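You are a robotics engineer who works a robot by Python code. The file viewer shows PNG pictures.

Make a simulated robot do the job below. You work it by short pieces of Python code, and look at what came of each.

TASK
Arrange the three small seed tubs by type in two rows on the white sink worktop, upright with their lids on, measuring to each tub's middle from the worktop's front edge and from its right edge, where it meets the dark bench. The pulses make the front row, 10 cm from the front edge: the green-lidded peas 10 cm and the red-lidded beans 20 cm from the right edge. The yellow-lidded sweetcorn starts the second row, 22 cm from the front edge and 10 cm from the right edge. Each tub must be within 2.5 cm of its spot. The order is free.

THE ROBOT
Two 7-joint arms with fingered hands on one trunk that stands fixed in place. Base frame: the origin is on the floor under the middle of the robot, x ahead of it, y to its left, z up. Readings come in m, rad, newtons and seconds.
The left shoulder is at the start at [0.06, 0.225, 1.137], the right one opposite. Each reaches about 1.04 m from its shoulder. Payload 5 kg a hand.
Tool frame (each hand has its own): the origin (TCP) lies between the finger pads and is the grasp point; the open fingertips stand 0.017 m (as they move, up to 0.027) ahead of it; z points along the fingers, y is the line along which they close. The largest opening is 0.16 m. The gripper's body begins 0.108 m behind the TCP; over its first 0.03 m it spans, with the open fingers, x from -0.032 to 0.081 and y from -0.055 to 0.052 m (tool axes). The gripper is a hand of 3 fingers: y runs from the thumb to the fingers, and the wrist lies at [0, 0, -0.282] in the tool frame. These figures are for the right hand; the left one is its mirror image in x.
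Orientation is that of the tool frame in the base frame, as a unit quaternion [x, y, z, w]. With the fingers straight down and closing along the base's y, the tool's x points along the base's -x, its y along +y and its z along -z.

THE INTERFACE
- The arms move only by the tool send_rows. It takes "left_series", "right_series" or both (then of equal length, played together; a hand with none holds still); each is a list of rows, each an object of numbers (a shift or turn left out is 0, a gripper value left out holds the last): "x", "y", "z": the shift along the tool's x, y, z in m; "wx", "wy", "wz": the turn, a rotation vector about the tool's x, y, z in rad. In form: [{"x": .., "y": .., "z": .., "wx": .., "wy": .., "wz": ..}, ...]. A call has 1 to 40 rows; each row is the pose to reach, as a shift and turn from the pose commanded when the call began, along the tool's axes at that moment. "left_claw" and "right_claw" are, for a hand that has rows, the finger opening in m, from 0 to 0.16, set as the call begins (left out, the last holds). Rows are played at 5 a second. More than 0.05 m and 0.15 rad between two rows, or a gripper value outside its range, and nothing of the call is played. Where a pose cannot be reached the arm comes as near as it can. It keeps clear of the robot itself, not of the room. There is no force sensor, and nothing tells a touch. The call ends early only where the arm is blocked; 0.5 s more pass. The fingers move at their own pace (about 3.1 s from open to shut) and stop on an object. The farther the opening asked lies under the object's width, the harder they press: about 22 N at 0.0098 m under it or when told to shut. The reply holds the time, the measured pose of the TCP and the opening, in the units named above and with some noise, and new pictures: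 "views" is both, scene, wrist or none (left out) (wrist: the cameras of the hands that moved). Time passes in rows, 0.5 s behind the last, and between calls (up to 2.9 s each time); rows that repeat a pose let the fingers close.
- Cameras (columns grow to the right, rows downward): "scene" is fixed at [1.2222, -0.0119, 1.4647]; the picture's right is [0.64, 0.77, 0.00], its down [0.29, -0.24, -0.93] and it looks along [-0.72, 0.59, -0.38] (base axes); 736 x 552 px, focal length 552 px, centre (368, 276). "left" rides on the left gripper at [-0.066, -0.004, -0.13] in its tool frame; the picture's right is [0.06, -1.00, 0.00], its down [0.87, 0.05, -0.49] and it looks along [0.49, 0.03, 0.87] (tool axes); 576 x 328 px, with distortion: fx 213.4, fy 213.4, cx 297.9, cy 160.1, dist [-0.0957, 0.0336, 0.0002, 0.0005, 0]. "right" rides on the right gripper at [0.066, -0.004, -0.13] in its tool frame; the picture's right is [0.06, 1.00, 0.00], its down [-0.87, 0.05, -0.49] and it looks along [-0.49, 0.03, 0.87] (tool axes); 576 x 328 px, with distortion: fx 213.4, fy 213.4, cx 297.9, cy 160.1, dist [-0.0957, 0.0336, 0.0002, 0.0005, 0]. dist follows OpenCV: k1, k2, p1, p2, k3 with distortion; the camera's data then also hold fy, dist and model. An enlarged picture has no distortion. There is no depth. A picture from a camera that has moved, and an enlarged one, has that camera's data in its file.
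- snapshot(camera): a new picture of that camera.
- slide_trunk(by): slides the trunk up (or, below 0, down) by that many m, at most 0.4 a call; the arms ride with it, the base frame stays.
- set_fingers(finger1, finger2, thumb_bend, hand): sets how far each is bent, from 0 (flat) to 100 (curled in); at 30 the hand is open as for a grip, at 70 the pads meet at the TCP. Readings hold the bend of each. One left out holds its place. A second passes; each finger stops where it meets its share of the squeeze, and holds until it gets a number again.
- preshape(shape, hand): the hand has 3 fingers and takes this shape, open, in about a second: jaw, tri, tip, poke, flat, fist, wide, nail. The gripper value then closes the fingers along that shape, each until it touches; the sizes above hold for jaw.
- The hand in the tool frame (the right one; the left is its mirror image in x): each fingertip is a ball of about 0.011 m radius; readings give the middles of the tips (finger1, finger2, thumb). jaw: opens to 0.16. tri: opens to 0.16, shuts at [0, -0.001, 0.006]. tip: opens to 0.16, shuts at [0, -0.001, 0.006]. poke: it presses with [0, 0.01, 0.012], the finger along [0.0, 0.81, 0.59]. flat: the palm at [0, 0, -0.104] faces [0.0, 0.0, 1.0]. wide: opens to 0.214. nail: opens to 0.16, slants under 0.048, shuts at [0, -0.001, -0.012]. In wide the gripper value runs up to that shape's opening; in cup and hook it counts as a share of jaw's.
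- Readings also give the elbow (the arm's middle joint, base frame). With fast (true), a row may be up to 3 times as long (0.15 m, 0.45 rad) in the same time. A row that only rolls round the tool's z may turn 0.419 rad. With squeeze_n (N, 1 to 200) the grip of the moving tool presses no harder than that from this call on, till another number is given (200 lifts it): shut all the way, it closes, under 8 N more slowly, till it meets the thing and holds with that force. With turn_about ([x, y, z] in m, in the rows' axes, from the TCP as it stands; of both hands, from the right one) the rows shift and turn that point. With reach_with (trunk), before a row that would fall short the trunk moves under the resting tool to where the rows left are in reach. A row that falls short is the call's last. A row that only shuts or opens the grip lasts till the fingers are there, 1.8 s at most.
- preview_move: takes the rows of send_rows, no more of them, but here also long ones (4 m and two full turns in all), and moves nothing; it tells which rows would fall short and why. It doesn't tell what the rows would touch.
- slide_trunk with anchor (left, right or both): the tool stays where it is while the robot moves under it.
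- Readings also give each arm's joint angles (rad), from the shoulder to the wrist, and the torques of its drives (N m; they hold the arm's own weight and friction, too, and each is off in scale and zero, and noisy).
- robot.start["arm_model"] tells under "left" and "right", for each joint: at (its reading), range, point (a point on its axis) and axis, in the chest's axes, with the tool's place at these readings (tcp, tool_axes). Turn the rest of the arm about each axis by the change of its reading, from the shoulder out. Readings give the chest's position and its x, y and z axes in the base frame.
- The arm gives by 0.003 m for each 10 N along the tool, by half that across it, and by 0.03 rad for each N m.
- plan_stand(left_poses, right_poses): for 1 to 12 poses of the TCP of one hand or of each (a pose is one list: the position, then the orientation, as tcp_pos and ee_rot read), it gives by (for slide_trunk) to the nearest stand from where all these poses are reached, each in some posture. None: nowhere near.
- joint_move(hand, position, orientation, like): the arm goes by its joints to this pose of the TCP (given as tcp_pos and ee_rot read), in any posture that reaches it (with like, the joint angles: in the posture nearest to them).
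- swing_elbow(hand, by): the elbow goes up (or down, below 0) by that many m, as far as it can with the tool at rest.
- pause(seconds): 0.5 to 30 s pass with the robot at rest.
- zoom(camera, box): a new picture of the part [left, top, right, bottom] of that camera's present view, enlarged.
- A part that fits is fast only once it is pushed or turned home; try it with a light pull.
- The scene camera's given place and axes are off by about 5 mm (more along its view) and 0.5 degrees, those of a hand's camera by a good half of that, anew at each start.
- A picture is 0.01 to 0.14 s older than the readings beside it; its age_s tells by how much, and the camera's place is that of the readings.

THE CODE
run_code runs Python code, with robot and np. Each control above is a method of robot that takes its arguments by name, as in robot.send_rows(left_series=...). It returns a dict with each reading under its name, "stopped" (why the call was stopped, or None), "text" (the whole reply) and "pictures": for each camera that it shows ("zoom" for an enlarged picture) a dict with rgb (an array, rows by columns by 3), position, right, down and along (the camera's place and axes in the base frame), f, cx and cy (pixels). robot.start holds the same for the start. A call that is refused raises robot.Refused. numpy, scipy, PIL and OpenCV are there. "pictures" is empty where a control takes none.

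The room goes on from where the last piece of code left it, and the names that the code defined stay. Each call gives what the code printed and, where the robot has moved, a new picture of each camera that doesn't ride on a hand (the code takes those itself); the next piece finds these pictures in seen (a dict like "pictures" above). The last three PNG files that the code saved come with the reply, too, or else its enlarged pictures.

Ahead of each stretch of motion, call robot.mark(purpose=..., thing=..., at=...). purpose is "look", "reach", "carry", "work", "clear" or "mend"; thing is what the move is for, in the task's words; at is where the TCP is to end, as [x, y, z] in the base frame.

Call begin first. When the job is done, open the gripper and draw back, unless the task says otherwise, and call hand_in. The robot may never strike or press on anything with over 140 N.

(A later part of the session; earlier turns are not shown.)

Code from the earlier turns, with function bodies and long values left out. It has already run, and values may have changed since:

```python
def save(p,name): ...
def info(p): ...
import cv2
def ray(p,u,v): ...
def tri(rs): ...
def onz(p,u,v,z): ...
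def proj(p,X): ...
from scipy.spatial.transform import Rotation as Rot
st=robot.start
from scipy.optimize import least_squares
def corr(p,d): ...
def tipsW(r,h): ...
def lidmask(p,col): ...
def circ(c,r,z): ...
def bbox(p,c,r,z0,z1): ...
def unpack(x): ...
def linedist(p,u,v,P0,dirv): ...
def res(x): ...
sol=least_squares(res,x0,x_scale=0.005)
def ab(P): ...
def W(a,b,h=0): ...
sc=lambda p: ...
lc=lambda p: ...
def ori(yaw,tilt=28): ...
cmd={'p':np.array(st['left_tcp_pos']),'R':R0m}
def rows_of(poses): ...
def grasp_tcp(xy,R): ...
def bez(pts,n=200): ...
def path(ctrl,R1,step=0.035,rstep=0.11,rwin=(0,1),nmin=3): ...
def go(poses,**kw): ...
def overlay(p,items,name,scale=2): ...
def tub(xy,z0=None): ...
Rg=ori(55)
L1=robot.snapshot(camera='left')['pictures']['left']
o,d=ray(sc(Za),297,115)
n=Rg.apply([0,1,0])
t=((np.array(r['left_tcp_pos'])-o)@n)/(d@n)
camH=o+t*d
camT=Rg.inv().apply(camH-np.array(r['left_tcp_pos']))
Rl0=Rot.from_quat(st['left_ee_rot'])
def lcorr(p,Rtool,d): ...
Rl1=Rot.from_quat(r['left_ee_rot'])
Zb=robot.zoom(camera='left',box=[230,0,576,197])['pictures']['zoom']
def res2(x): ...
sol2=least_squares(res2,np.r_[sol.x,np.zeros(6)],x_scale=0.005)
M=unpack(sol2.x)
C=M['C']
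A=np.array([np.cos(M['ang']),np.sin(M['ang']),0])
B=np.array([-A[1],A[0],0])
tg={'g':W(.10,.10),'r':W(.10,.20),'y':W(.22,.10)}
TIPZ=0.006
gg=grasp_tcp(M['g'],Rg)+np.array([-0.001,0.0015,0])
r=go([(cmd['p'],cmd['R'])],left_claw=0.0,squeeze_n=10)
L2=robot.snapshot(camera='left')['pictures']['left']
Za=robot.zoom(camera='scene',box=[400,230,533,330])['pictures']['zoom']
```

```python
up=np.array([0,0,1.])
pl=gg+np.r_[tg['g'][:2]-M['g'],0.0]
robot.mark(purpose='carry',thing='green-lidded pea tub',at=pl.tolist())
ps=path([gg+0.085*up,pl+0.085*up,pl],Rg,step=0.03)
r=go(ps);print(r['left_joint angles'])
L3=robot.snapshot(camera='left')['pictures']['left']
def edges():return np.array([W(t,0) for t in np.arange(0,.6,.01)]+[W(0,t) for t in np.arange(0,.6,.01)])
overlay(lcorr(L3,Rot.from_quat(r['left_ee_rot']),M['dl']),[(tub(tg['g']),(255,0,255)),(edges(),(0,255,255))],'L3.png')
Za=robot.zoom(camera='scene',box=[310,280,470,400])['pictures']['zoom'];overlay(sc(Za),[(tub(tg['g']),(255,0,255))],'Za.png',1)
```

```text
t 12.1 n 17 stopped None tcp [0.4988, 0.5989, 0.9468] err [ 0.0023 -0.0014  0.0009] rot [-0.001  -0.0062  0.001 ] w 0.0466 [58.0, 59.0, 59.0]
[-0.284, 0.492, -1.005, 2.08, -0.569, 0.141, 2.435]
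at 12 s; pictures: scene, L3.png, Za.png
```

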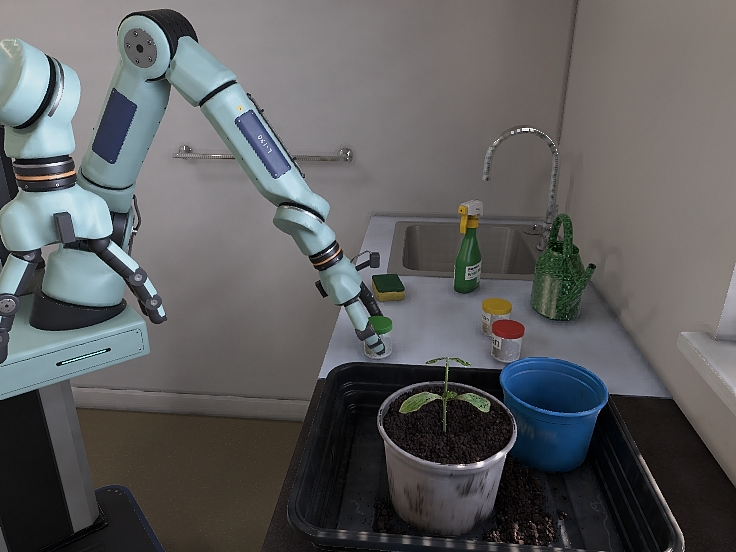

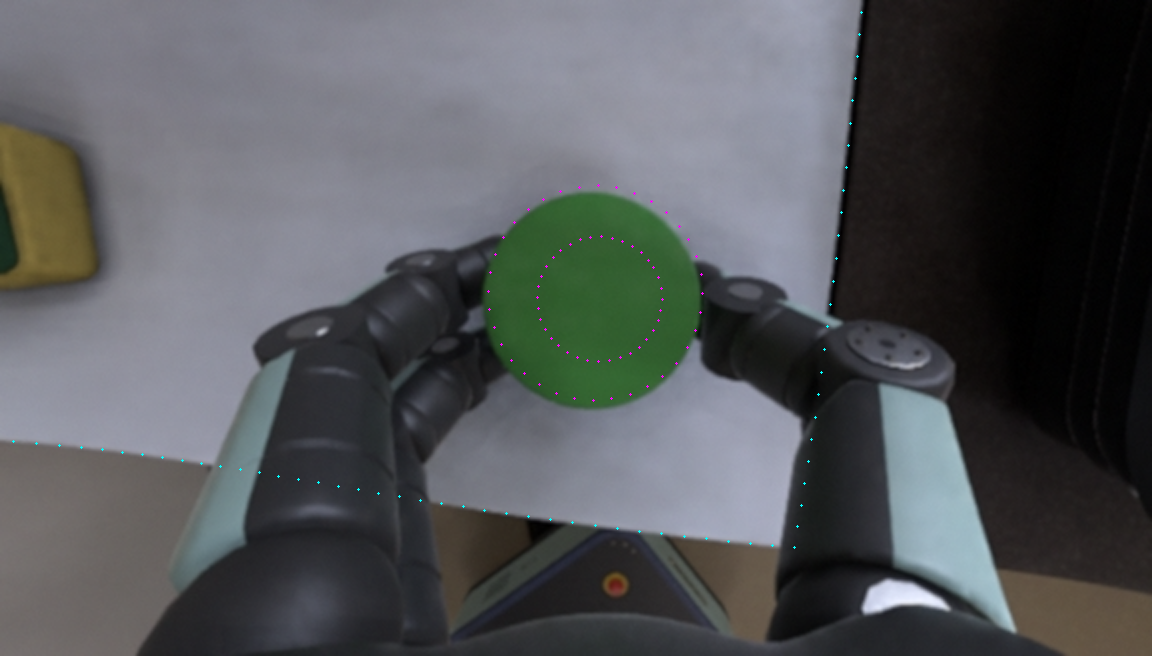

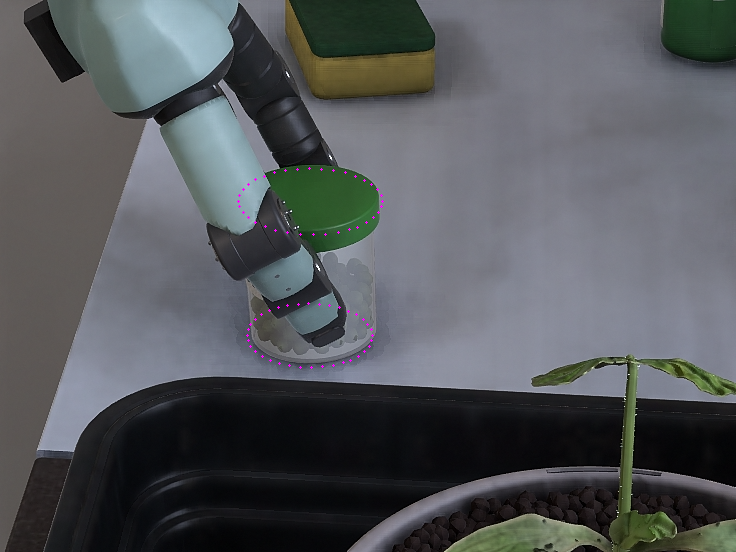

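```python
camT=dict(position=[-0.066,-0.004,-0.13],right=[0.06,-1,0],down=[0.87,0.05,-0.49],along=[0.49,0.03,0.87],f=213.4,fy=213.4,cx=297.9,cy=160.1,dist=L1['dist'])
def onx(u,v,x):
    o,d=ray(camT,u/2,v/2);return o+d*(x-o[0])/d[0]
kn=dict(td=onx(800,290,-0.012),tm=onx(936,355,-0.015),fd=onx(362,268,-0.027),fm=onx(255,345,-0.028));print(kn)
print(onx(742,290,-0.012),onx(888,343,-0.015))
def handpts(w=0.088):
    dy=(w-0.088)/2;o=[]
    for x,s,d,m in((0,-1,kn['td'],kn['tm']),(0.015,1,kn['fd'],kn['fm']),(-0.015,1,kn['fd'],kn['fm'])):
        ch=[np.array([x,s*(0.055+dy),0.006]),np.array([x,d[1]+s*dy*.9,d[2]]),np.array([x,m[1]+s*dy*.6,m[2]]),np.array([x,s*0.04,-0.104])]
        rr=[0.011,0.015,0.018,0.016]
        for i in range(3):
            for t in np.linspace(0,1,6):o.append(np.r_[ch[i]*(1-t)+ch[i+1]*t,rr[i]*(1-t)+rr[i+1]*t])
    return np.array(o)
def clear(p,R,xy,w):
    h=handpts(w);X=p+R.apply(h[:,:3])
    dr=np.linalg.norm(X[:,:2]-xy[:2],axis=1)-0.030;dz=X[:,2]-(C[2]+0.065)
    d=np.where((dr<0)&(dz<0),np.maximum(dr,dz),np.hypot(np.maximum(dr,0),np.maximum(dz,0)))
    return (d-h[:,3]).min()
for yw in (45,30,20,10,0):
    R=ori(yw);g=grasp_tcp(M['y'],R);pr=grasp_tcp(tg['r'],R);py=grasp_tcp(tg['y'],R)
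    print(yw,'pick y vs r',round(clear(g,R,M['r'],0.084),4),'place y vs g,r',round(clear(py,R,tg['g'],0.084),4),round(clear(py,R,M['r'],0.084),4),'place r vs g',round(clear(pr,R,tg['g'],0.078),4), 'wrist d',np.linalg.norm(g+R.apply([0,0,-.282])-[0.06,0.225,1.137]).round(3))
Ry=ori(20);gy=grasp_tcp(M['y'],Ry);prey=gy-0.085*Ry.apply([0,0,1])
ps=path([cmd['p']+0.14*up-0.02*A,prey-0.06*Ry.apply([0,0,1]),prey],Ry,rwin=(0.2,0.95))
print([round(min(clear(p,R,xy,0.084) for xy in(tg['g'],M['y'],M['r'])),3) for p,R in ps])
print(robot.preview_move(left_series=rows_of(ps+[(gy,Ry)]))['text'])
```

```text
{'td': array([-0.012 , -0.0587, -0.0229]), 'tm': array([-0.015 , -0.0707, -0.0613]), 'fd': array([-0.027 ,  0.0622, -0.0251]), 'fm': array([-0.028 ,  0.0636, -0.0652])}
[-0.012  -0.0425 -0.021 ] [-0.015  -0.0637 -0.056 ]
45 pick y vs r 0.0033 place y vs g,r 0.0478 0.0823 place r vs g -0.0001 wrist d 0.686
30 pick y vs r 0.0133 place y vs g,r 0.047 0.068 place r vs g 0.0123 wrist d 0.695
20 pick y vs r 0.0203 place y vs g,r 0.0368 0.0589 place r vs g 0.0178 wrist d 0.707
10 pick y vs r 0.0286 place y vs g,r 0.0259 0.0504 place r vs g 0.0248 wrist d 0.722
0 pick y vs r 0.0376 place y vs g,r 0.0169 0.0432 place r vs g 0.0329 wrist d 0.741
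[np.float64(0.01), np.float64(0.009), np.float64(0.007), np.float64(0.017), np.float64(0.037), np.float64(0.055), np.float64(0.072), np.float64(0.091), np.float64(0.092), np.float64(0.078), np.float64(0.067), np.float64(0.057), np.float64(0.047), np.float64(0.043)]
every row is in reach
left fingertips at the last pose, as now bent (base frame): [[0.592, 0.884, 0.947], [0.567, 0.875, 0.933], [0.602, 0.815, 0.94]]
at 12 s; pictures: scene
```

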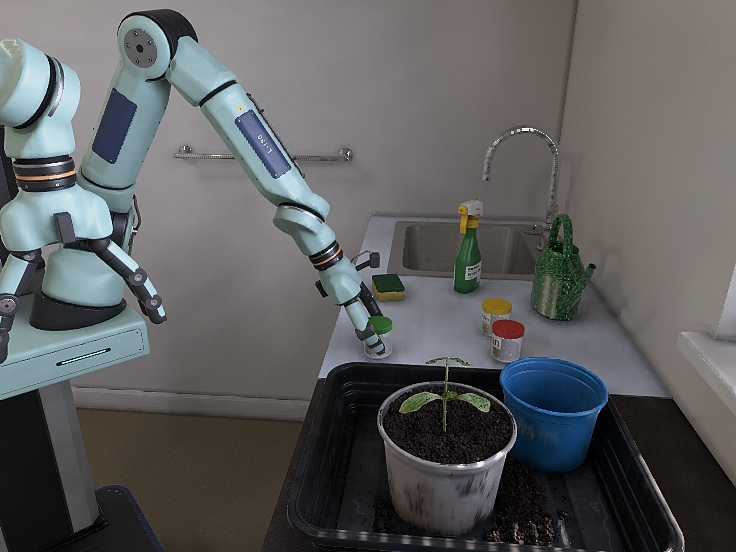

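```python
robot.mark(purpose='clear',thing='green-lidded pea tub',at=(cmd['p']-0.0015*up).tolist())
p=cmd['p']-0.0015*up
r=go([(p,cmd['R']),(p,cmd['R'])],left_claw=0.086)
assert r['left_gripper_width']>0.075
off=np.array([-0.0017,0.0025,0])
gy=grasp_tcp(M['y'],Ry)+off;prey=gy-0.085*Ry.apply([0,0,1])
robot.mark(purpose='reach',thing='yellow-lidded sweetcorn tub',at=gy.tolist())
r=go(path([cmd['p']+0.14*up-0.02*A,prey-0.06*Ry.apply([0,0,1]),prey],Ry,rwin=(0.2,0.95)))
print(r['left_joint angles'])
L4=robot.snapshot(camera='left')['pictures']['left']
overlay(lcorr(L4,Rot.from_quat(r['left_ee_rot']),M['dl']),[(tub(x),(255,0,255)) for x in(tg['g'],M['y'],M['r'])]+[(edges(),(0,255,255))],'L4.png')
Za=robot.zoom(camera='scene',box=[310,170,610,395])['pictures']['zoom'];overlay(sc(Za),[(tub(tg['g']),(255,0,255))],'Za.png',1)
```

```text
t 13.7 n 2 stopped None tcp [0.4977, 0.5987, 0.9431] err [ 0.0012 -0.0016 -0.0013] rot [-0.001  -0.0062  0.001 ] w 0.085 [49.0, 49.0, 49.0]
t 16.9 n 14 stopped None tcp [0.5484, 0.8351, 1.0192] err [ 0.0015 -0.0026 -0.0017] rot [-0.0002 -0.0057 -0.0034] w 0.0851 [49.0, 49.0, 49.0]
[0.778, 0.555, -0.204, 1.154, 0.019, 0.887, 0.56]
at 17 s; pictures: scene, L4.png, Za.png
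```

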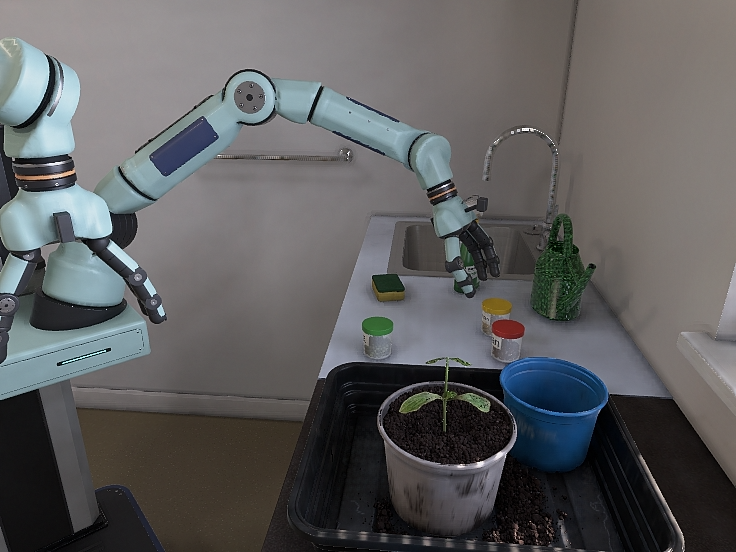

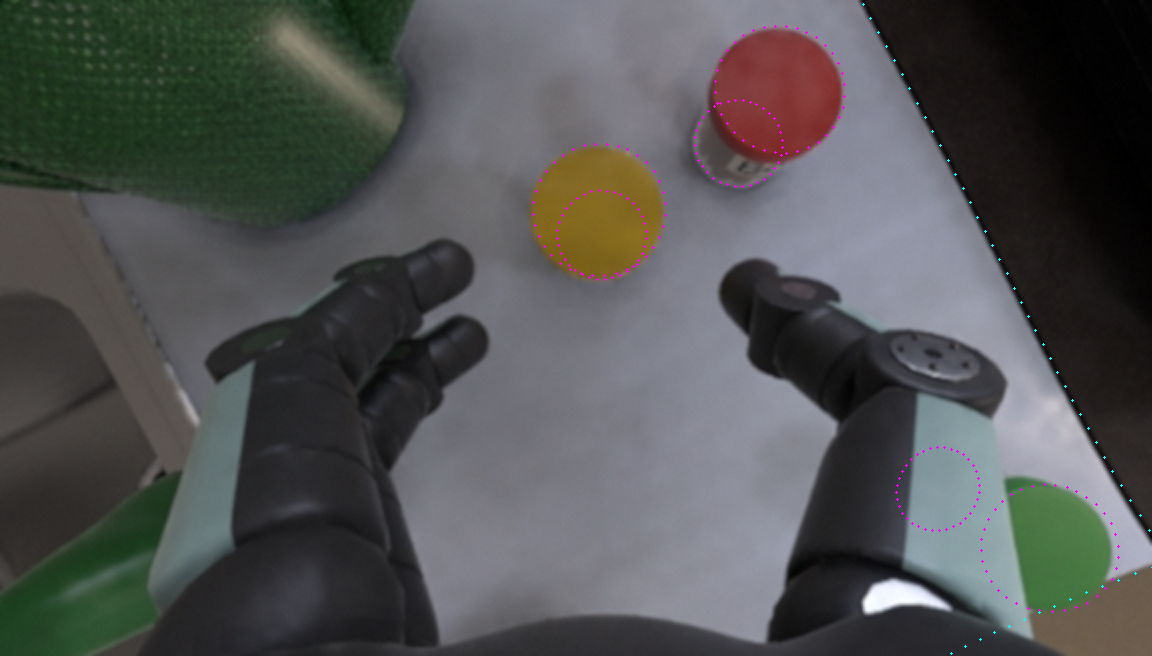

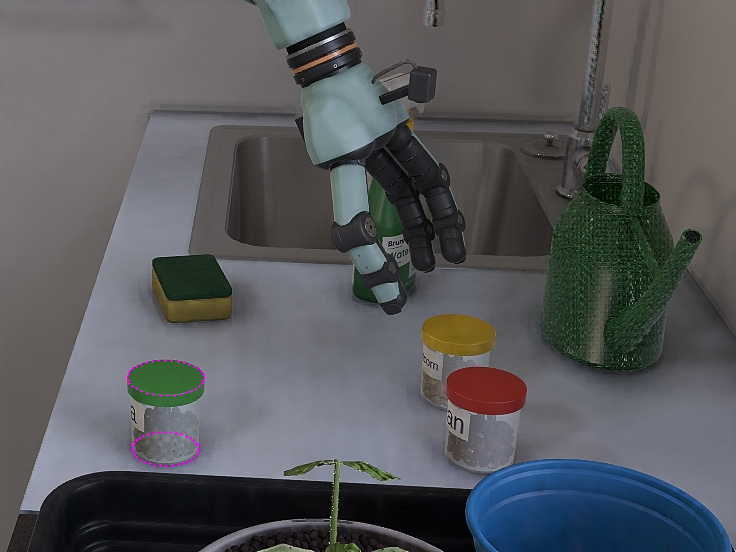

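```python
gy=gy+0.001*up
robot.mark(purpose='reach',thing='yellow-lidded sweetcorn tub',at=gy.tolist())
r=go(path([gy],Ry,step=0.025))
r=go([(cmd['p'],cmd['R'])],left_claw=0.0,squeeze_n=10)
print(r['left_fingertips'])
L5=robot.snapshot(camera='left')['pictures']['left']
overlay(lcorr(L5,Rot.from_quat(r['left_ee_rot']),M['dl']),[(tub(x),(255,0,255)) for x in(M['y'],M['r'])],'L5.png')
Za=robot.zoom(camera='scene',box=[430,260,563,360])['pictures']['zoom'];overlay(sc(Za),[(tub(M['y']),(255,0,255))],'Za.png',1)
```

```text
t 18.4 n 6 stopped None tcp [0.5848, 0.8504, 0.9462] err [ 0.0004 -0.0009 -0.0007] rot [ 0.0007 -0.0056  0.0009] w 0.0851 [49.0, 49.0, 49.0]
t 20.6 n 1 stopped None tcp [0.5849, 0.8499, 0.9459] err [ 0.0005 -0.0014 -0.001 ] rot [ 0.0007 -0.0056  0.0009] w 0.0479 [58.0, 58.0, 58.0]
[[-0.0153, 0.0348, 0.0064], [0.0146, 0.035, 0.006], [0.0002, -0.0349, 0.005]]
at 21 s; pictures: scene, L5.png, Za.png
```

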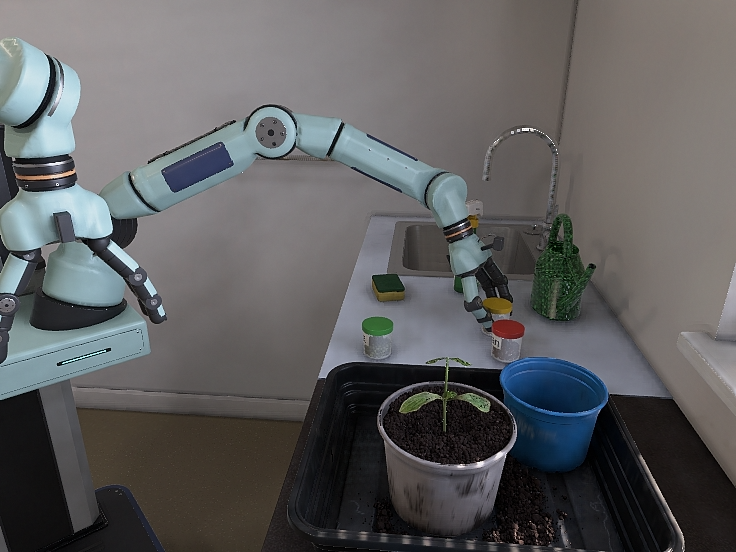

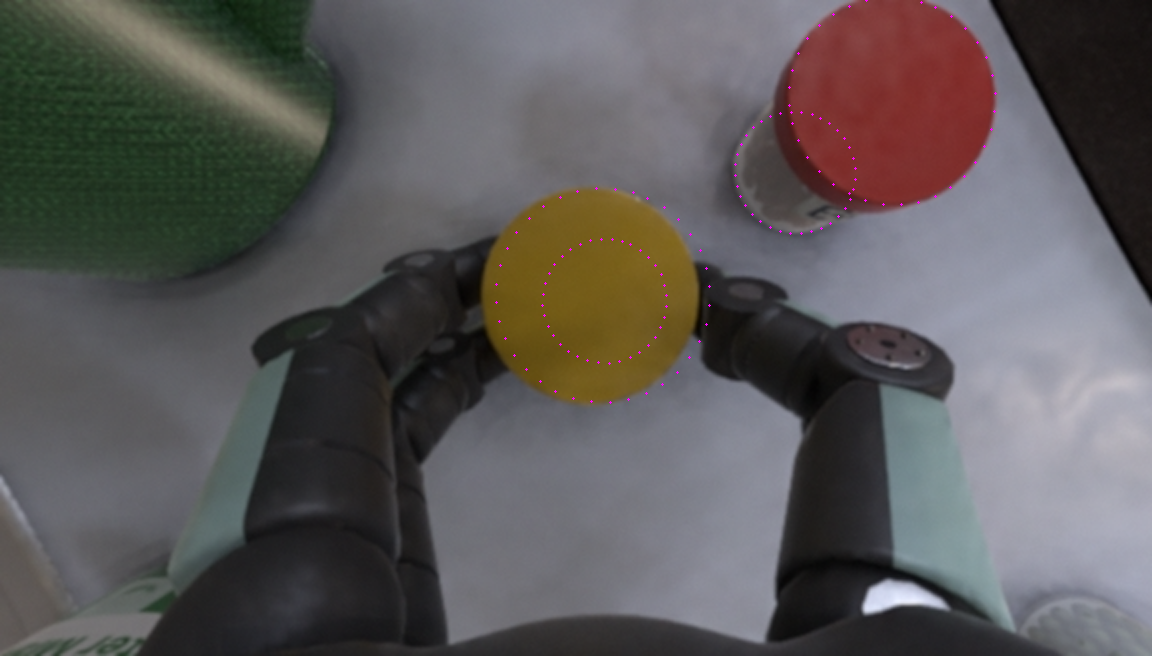

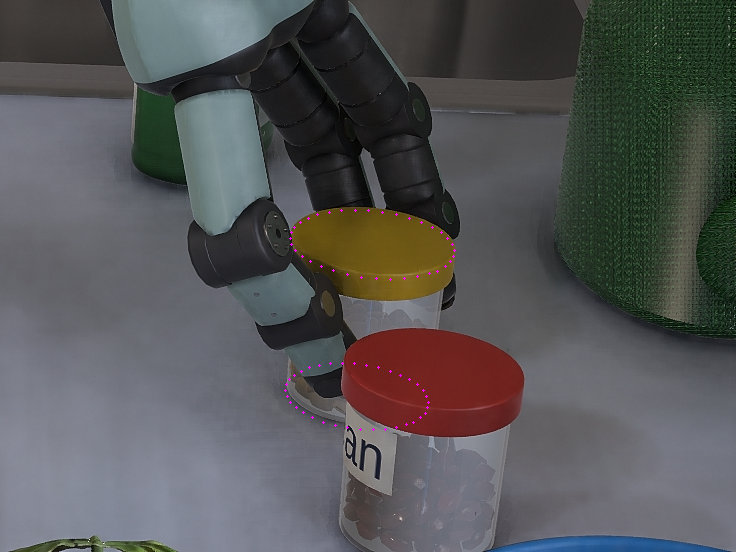

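```python
Ry2=ori(25)
pl=grasp_tcp(tg['y'],Ry2)+np.array([-0.001,0.0015,0.0012])
ps=path([gy+0.085*up-0.04*A,pl+0.085*up+0.01*B,pl],Ry2,step=0.025)
print([round(float(min(clear(p,R,xy,0.05) for xy in(tg['g'],M['r']))),3) for p,R in ps])
print([round(float(np.linalg.norm(p[:2]-M['r'])-0.06),3) for p,R in ps])
robot.mark(purpose='carry',thing='yellow-lidded sweetcorn tub',at=pl.tolist())
r=go(ps);print(r['left_joint angles'])
L6=robot.snapshot(camera='left')['pictures']['left']
overlay(lcorr(L6,Rot.from_quat(r['left_ee_rot']),M['dl']),[(tub(x),(255,0,255)) for x in(tg['g'],tg['y'],M['r'])]+[(edges(),(0,255,255))],'L6.png')
Za=robot.zoom(camera='scene',box=[350,260,550,410])['pictures']['zoom'];overlay(sc(Za),[(tub(tg['y']),(255,0,255))],'Za.png',1)
```

```text
[0.034, 0.035, 0.036, 0.037, 0.042, 0.051, 0.062, 0.064, 0.062, 0.062, 0.052, 0.045, 0.042, 0.04]
[0.045, 0.045, 0.044, 0.042, 0.039, 0.038, 0.04, 0.046, 0.055, 0.063, 0.069, 0.071, 0.072, 0.072]
t 24.0 n 14 stopped None tcp [0.5809, 0.685, 0.9453] err [ 0.0008 -0.0016 -0.0018] rot [ 0.0024 -0.0072 -0.0061] w 0.0479 [58.0, 58.0, 58.0]
[0.44, 0.487, -0.354, 1.663, 0.077, 0.36, 0.988]
at 24 s; pictures: scene, L6.png, Za.png
```

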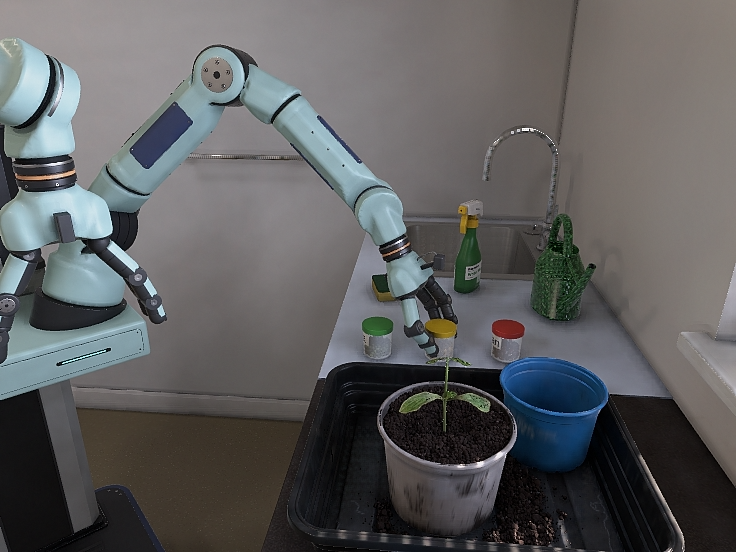

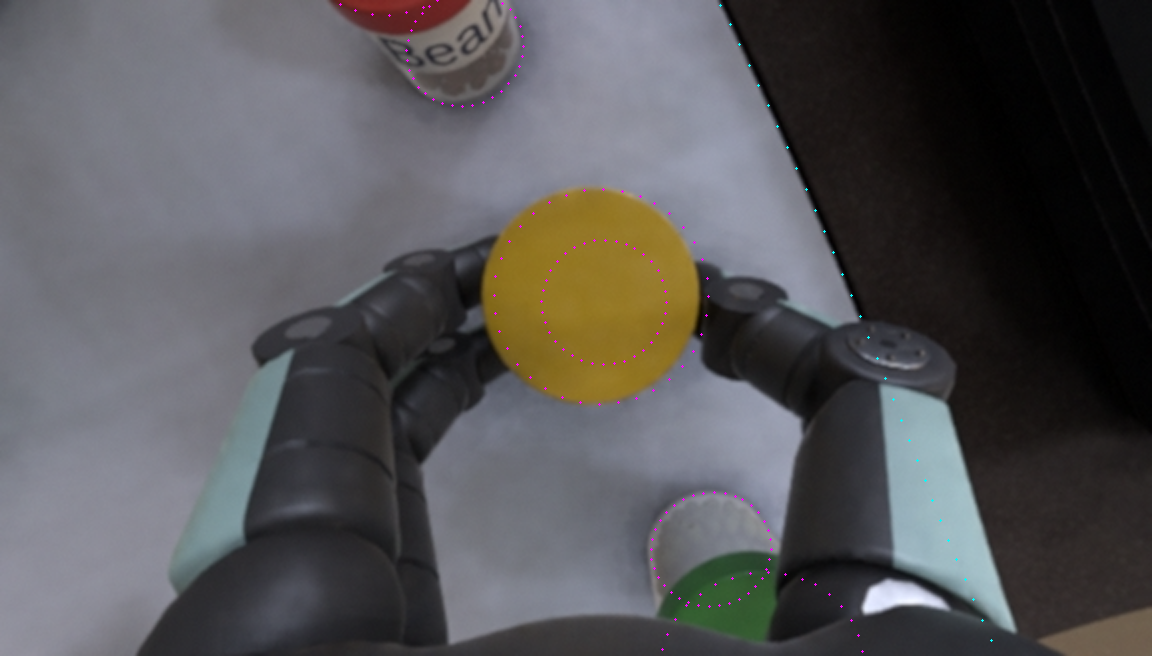

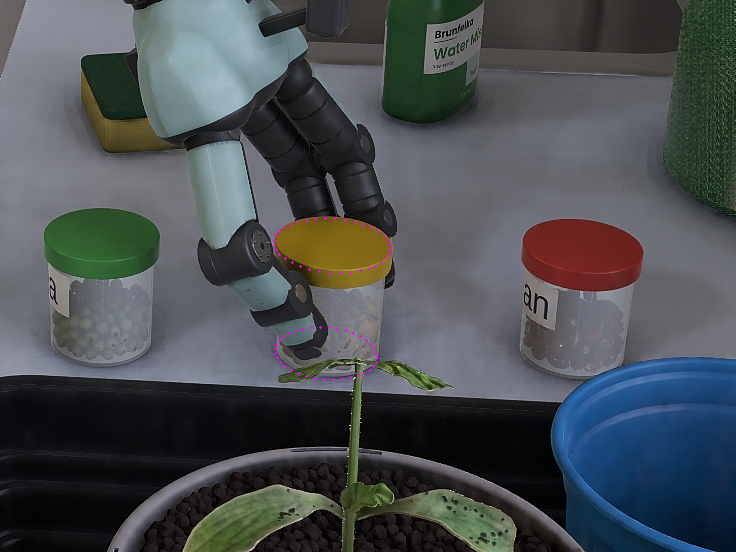

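```python
Rr=ori(28);gr=grasp_tcp(M['r'],Rr)+np.array([-0.0006,0.0008,0.001]);prer=gr-0.08*Rr.apply([0,0,1])
ps=path([cmd['p']+0.11*up-0.01*A,prer-0.03*Rr.apply([0,0,1]),prer],Rr,step=0.028,rwin=(0.3,1))
cl=[round(float(min(clear(p,R,xy,0.086) for xy in(tg['g'],tg['y'],M['r']))),3) for p,R in ps];print(cl);assert min(cl)>0.004
robot.mark(purpose='clear',thing='yellow-lidded sweetcorn tub',at=cmd['p'].tolist())
r=go([(cmd['p'],cmd['R'])],left_claw=0.086)
assert r['left_gripper_width']>0.075
robot.mark(purpose='reach',thing='red-lidded bean tub',at=gr.tolist())
r=go(ps);print(r['left_joint angles'])
L7=robot.snapshot(camera='left')['pictures']['left']
overlay(lcorr(L7,Rot.from_quat(r['left_ee_rot']),M['dl']),[(tub(x),(255,0,255)) for x in(tg['g'],tg['y'],M['r'])]+[(edges(),(0,255,255))],'L7.png')
Za=robot.zoom(camera='scene',box=[350,240,570,405])['pictures']['zoom'];overlay(sc(Za),[(tub(tg['y']),(255,0,255))],'Za.png',1)
```

```text
[0.011, 0.011, 0.011, 0.025, 0.041, 0.048, 0.052, 0.045, 0.04]
t 25.6 n 1 stopped None tcp [0.5804, 0.6849, 0.9454] err [ 0.0003 -0.0017 -0.0017] rot [ 0.0001 -0.0057 -0.0065] w 0.0848 [49.0, 49.0, 49.0]
t 27.8 n 9 stopped None tcp [0.631, 0.7654, 1.0166] err [ 0.0006 -0.0029 -0.0009] rot [-0.0024 -0.0074 -0.0046] w 0.0848 [49.0, 49.0, 49.0]
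[0.489, 0.6, -0.365, 1.203, -0.058, 0.757, 0.979]
at 28 s; pictures: scene, L7.png, Za.png
```

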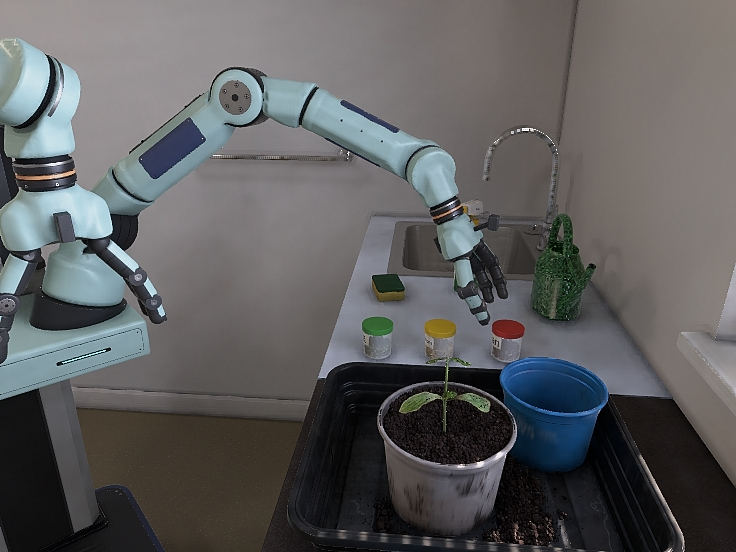

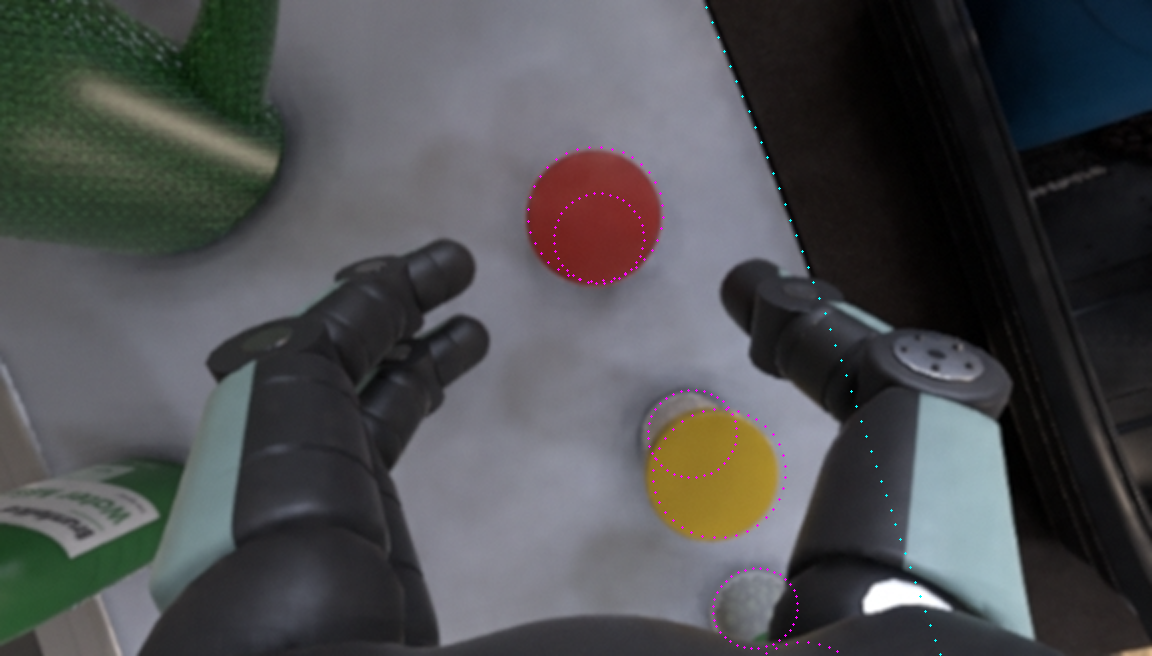

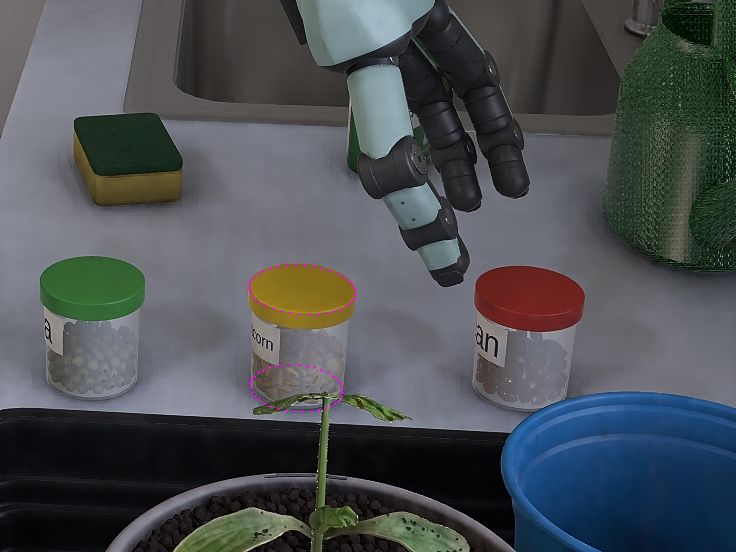

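```python
robot.mark(purpose='reach',thing='red-lidded bean tub',at=gr.tolist())
r=go(path([gr],Rr,step=0.025))
r=go([(cmd['p'],cmd['R'])],left_claw=0.0,squeeze_n=10)
print(r['left_fingertips'])
L8=robot.snapshot(camera='left')['pictures']['left']
overlay(lcorr(L8,Rot.from_quat(r['left_ee_rot']),M['dl']),[(tub(x),(255,0,255)) for x in(tg['y'],M['r'])],'L8.png')
Za=robot.zoom(camera='scene',box=[430,270,563,370])['pictures']['zoom'];overlay(sc(Za),[(tub(M['r']),(255,0,255))],'Za.png',1)
Rr2=ori(14)
pl=grasp_tcp(tg['r'],Rr2)+np.array([-0.0005,0.001,0.001])
ps=path([gr+0.11*up+0.05*B,pl+0.12*up+0.03*A+0.025*B,pl],Rr2,step=0.03)
print('hand',[round(float(min(clear(p,R,xy,0.05) for xy in(tg['g'],tg['y']))),3) for p,R in ps])
print('tub gap, lift',[(round(float(min(np.linalg.norm((p+R.apply([0,0,TIPZ]))[:2]-x[:2]) for x in (tg['g'],tg['y']))-0.06),3),round(float(p[2]-gr[2]),3)) for p,R in ps])
print(robot.preview_move(left_series=rows_of(ps))['text'])
```

```text
t 29.2 n 5 stopped None tcp [0.6651, 0.7838, 0.9452] err [ 0.0015 -0.0021 -0.0017] rot [-0.0014 -0.0051 -0.0021] w 0.0848 [49.0, 49.0, 49.0]
t 31.5 n 1 stopped None tcp [0.6651, 0.7836, 0.945] err [ 0.0015 -0.0023 -0.0019] rot [-0.     -0.0088 -0.0043] w 0.0474 [58.0, 58.0, 58.0]
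[[-0.0154, 0.0337, 0.0062], [0.0149, 0.0347, 0.0061], [-0.0006, -0.0354, 0.0045]]
hand [0.047, 0.049, 0.051, 0.053, 0.053, 0.048, 0.043, 0.043, 0.046, 0.052, 0.062, 0.052, 0.04, 0.035, 0.033, 0.033, 0.032, 0.032]
tub gap, lift [(0.07, 0.003), (0.07, 0.011), (0.068, 0.023), (0.064, 0.038), (0.056, 0.053), (0.045, 0.066), (0.034, 0.077), (0.027, 0.084), (0.027, 0.086), (0.034, 0.085), (0.048, 0.078), (0.058, 0.068), (0.052, 0.055), (0.048, 0.039), (0.046, 0.024), (0.043, 0.011), (0.042, 0.003), (0.041, 0.0)]
every row is in reach
left fingertips at the last pose, as now bent (base frame): [[0.434, 0.707, 0.947], [0.408, 0.702, 0.933], [0.437, 0.637, 0.942]]
at 31 s; pictures: scene, L8.png, Za.png
```

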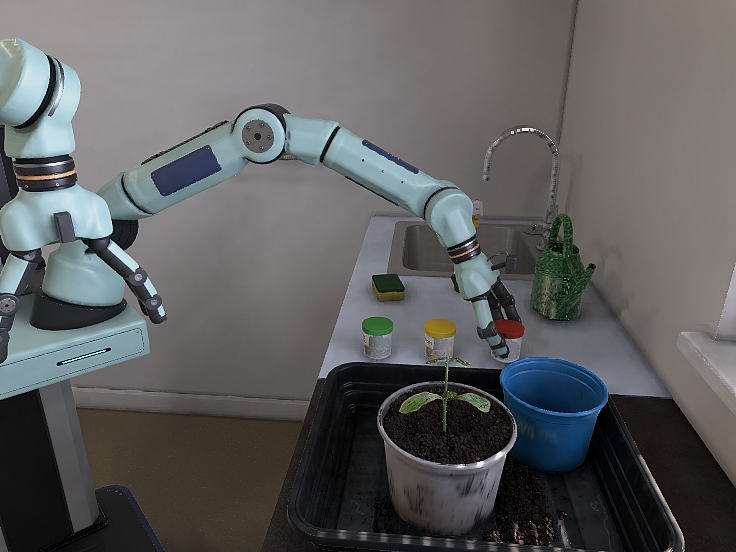

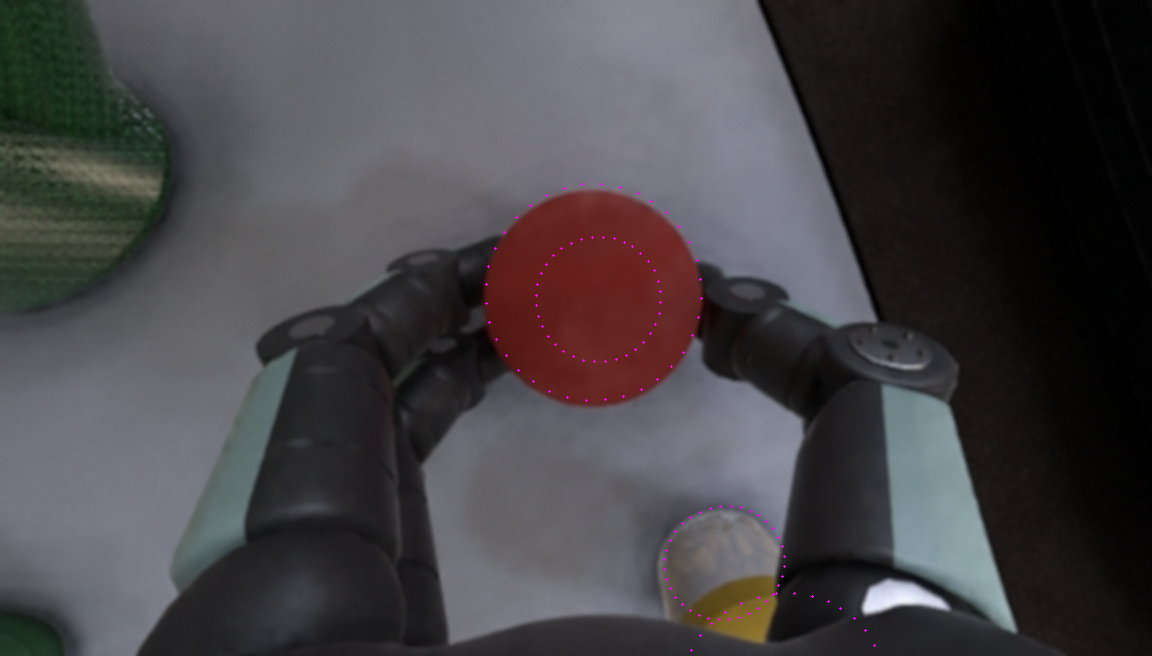

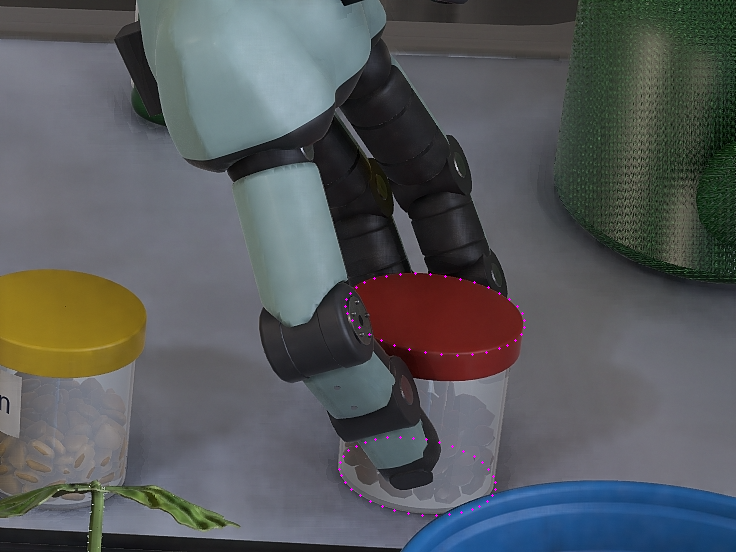

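```python
robot.mark(purpose='carry',thing='red-lidded bean tub',at=pl.tolist())
r=go(ps);print(r['left_joint angles'],r['left_elbow'])
L9=robot.snapshot(camera='left')['pictures']['left']
overlay(lcorr(L9,Rot.from_quat(r['left_ee_rot']),M['dl']),[(tub(tg[k]),(255,0,255)) for k in 'gyr']+[(edges(),(0,255,255))],'L9.png')
Za=robot.zoom(camera='scene',box=[320,255,480,375])['pictures']['zoom'];overlay(sc(Za),[(tub(tg['r']),(255,0,255))],'Za.png',1)
```

```text
t 35.5 n 18 stopped None tcp [0.4242, 0.6698, 0.9455] err [-0.0007 -0.002  -0.0014] rot [-0.004  -0.0022  0.0045] w 0.047 [58.0, 58.0, 58.0]
[0.915, 0.232, -0.052, 2.016, 0.459, 0.321, 0.213] [0.1371, 0.4535, 1.4595]
at 36 s; pictures: scene, L9.png, Za.png
```

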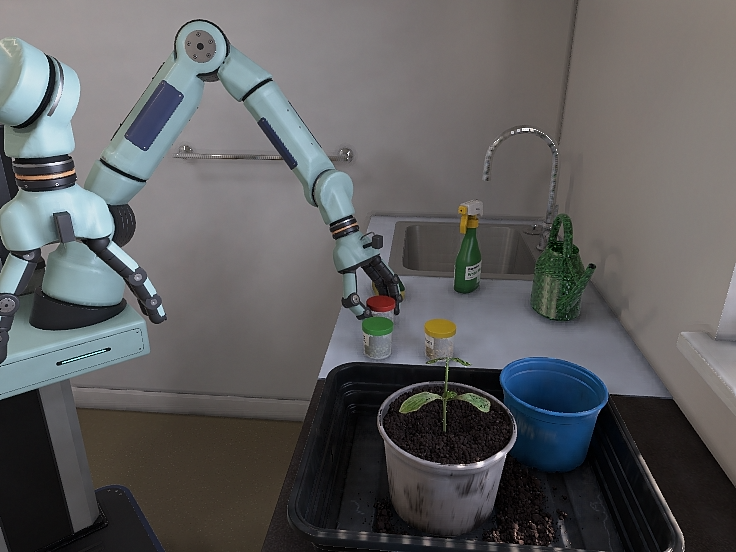

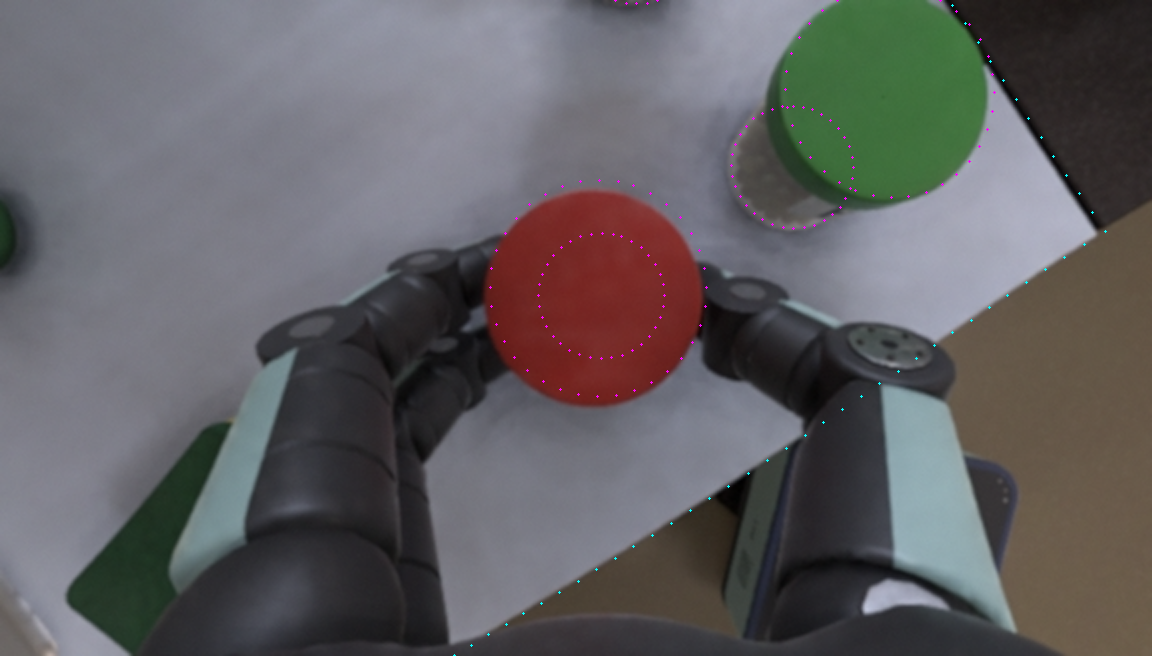

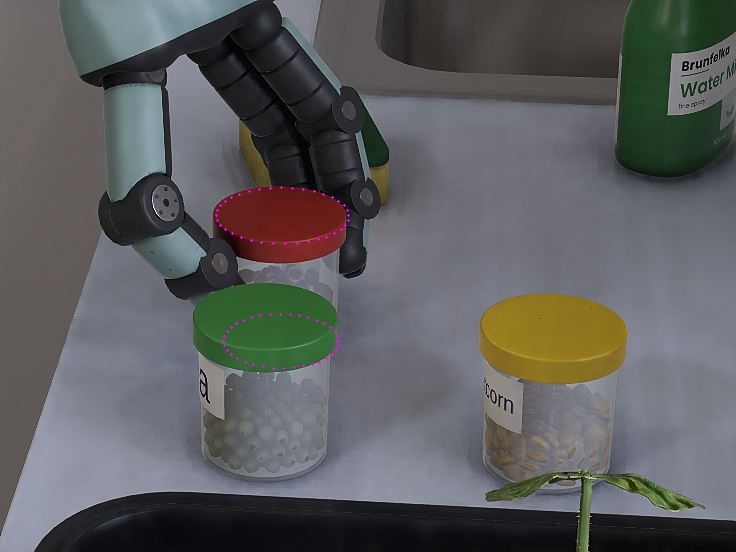

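```python
end=cmd['p']-0.10*Rr2.apply([0,0,1])+0.10*up
ps=path([cmd['p']-0.11*Rr2.apply([0,0,1]),end],Rr2,step=0.035)
cl=[round(float(min(clear(p,R,tg[k],0.084) for k in 'gyr')),3) for p,R in ps];print(cl);assert min(cl)>0.004
robot.mark(purpose='clear',thing='red-lidded bean tub',at=end.tolist())
r=go([(cmd['p'],cmd['R'])],left_claw=0.084)
assert r['left_gripper_width']>0.075
r=go(ps)
LF=robot.snapshot(camera='left')['pictures']['left'];LFc=lcorr(LF,Rot.from_quat(r['left_ee_rot']),M['dl'])
overlay(LFc,[(tub(tg[k]),(255,0,255)) for k in 'gyr']+[(edges(),(0,255,255))],'LF.png')
ZF=robot.zoom(camera='scene',box=[310,270,470,390])['pictures']['zoom'];overlay(sc(ZF),[(tub(tg[k]),(255,0,255)) for k in 'gyr']+[(edges(),(0,255,255))],'ZF.png',1)
ZG=robot.zoom(camera='scene',box=[300,190,700,490])['pictures']['zoom'];save(ZG,'ZG.png')
for k in 'gyr':
    n_,lab,stt,cen=cv2.connectedComponentsWithStats(lidmask(LF,k).astype(np.uint8))
    pu=proj(LFc,tg[k]+[0,0,M['H']])[0];i=lab[int(pu[1]),int(pu[0])]
    if i: print(k,'front,right',ab(onz(LFc,*cen[i],C[2]+M['H']-0.003))[:2])
```

```text
[0.011, 0.012, 0.018, 0.041, 0.069, 0.098, 0.122, 0.139, 0.145]
t 37.9 n 1 stopped None tcp [0.4263, 0.6708, 0.9457] err [ 0.0014 -0.001  -0.0012] rot [-0.0013 -0.0083 -0.0031] w 0.0834 [49.0, 49.0, 49.0]
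t 40.7 n 9 stopped None tcp [0.3817, 0.6584, 1.1333] err [ 0.0023 -0.0021 -0.0019] rot [ 0.0011 -0.008  -0.0045] w 0.0835 [49.0, 49.0, 49.0]
g front,right [0.1016 0.101 ]
y front,right [0.2105 0.1064]
r front,right [0.1005 0.2022]
at 41 s; pictures: scene, LF.png, ZF.png, ZG.png
```

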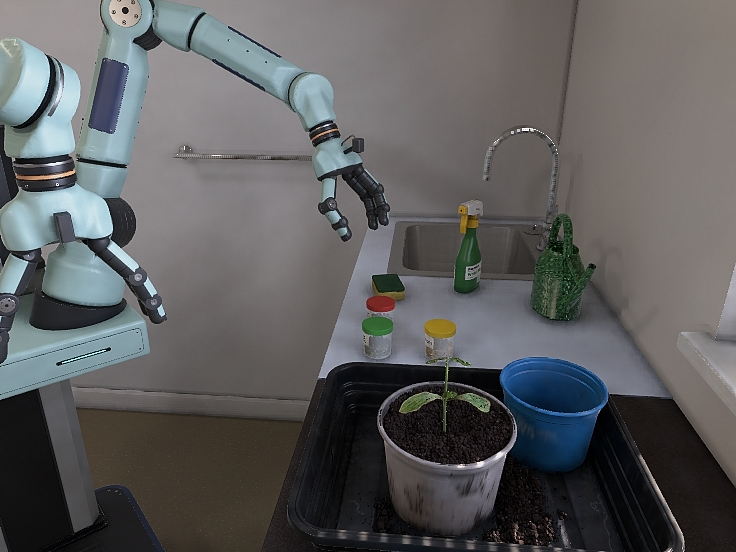

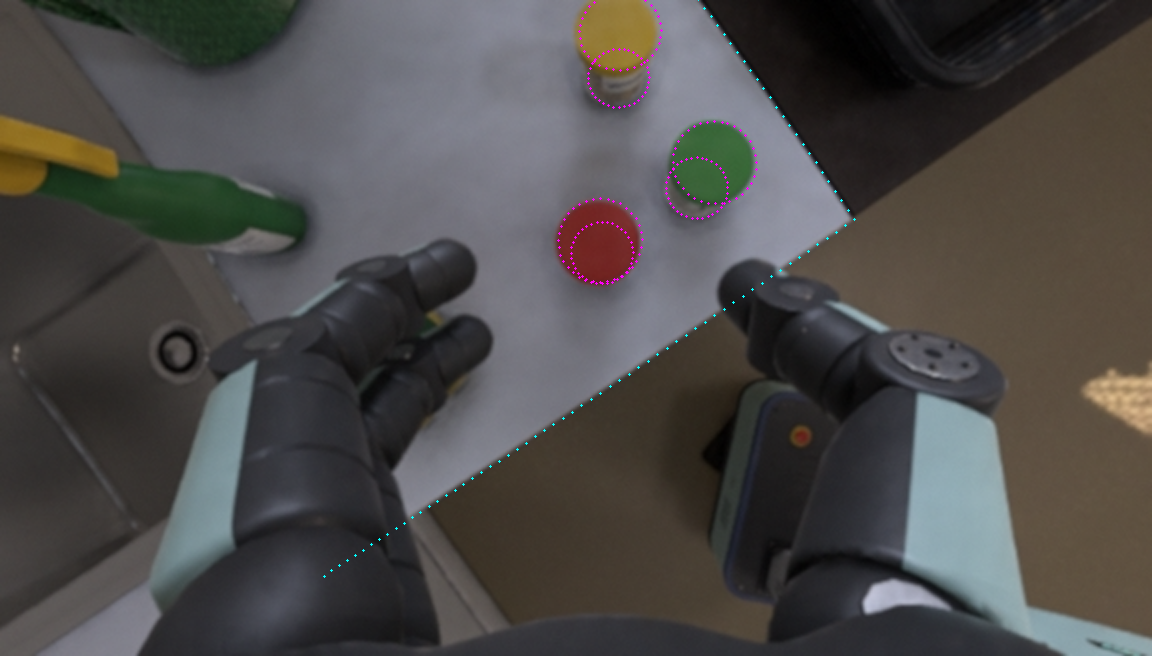

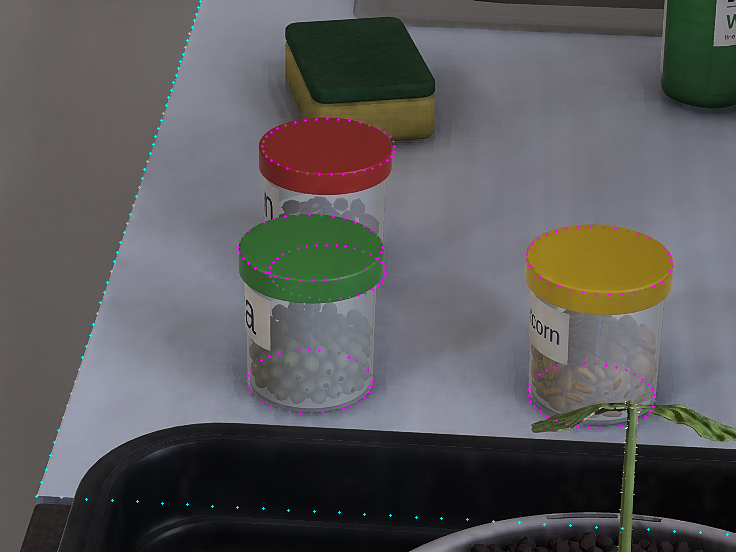

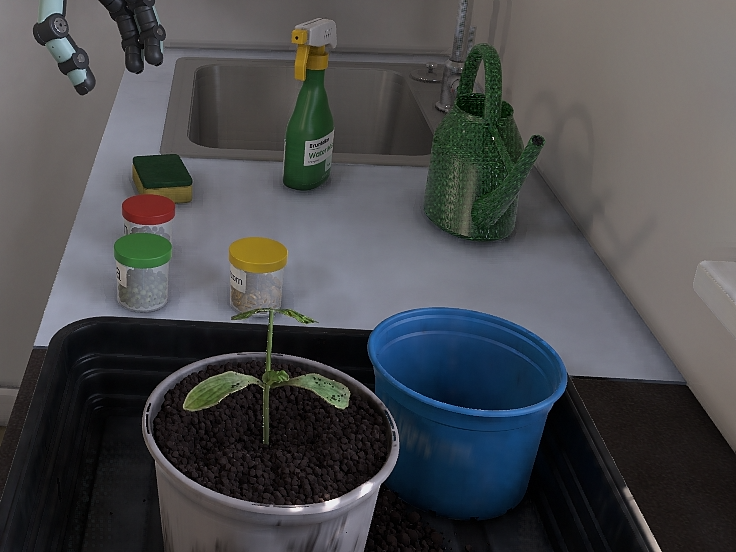

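Request:
hand_in()

```text
Handed in.
```

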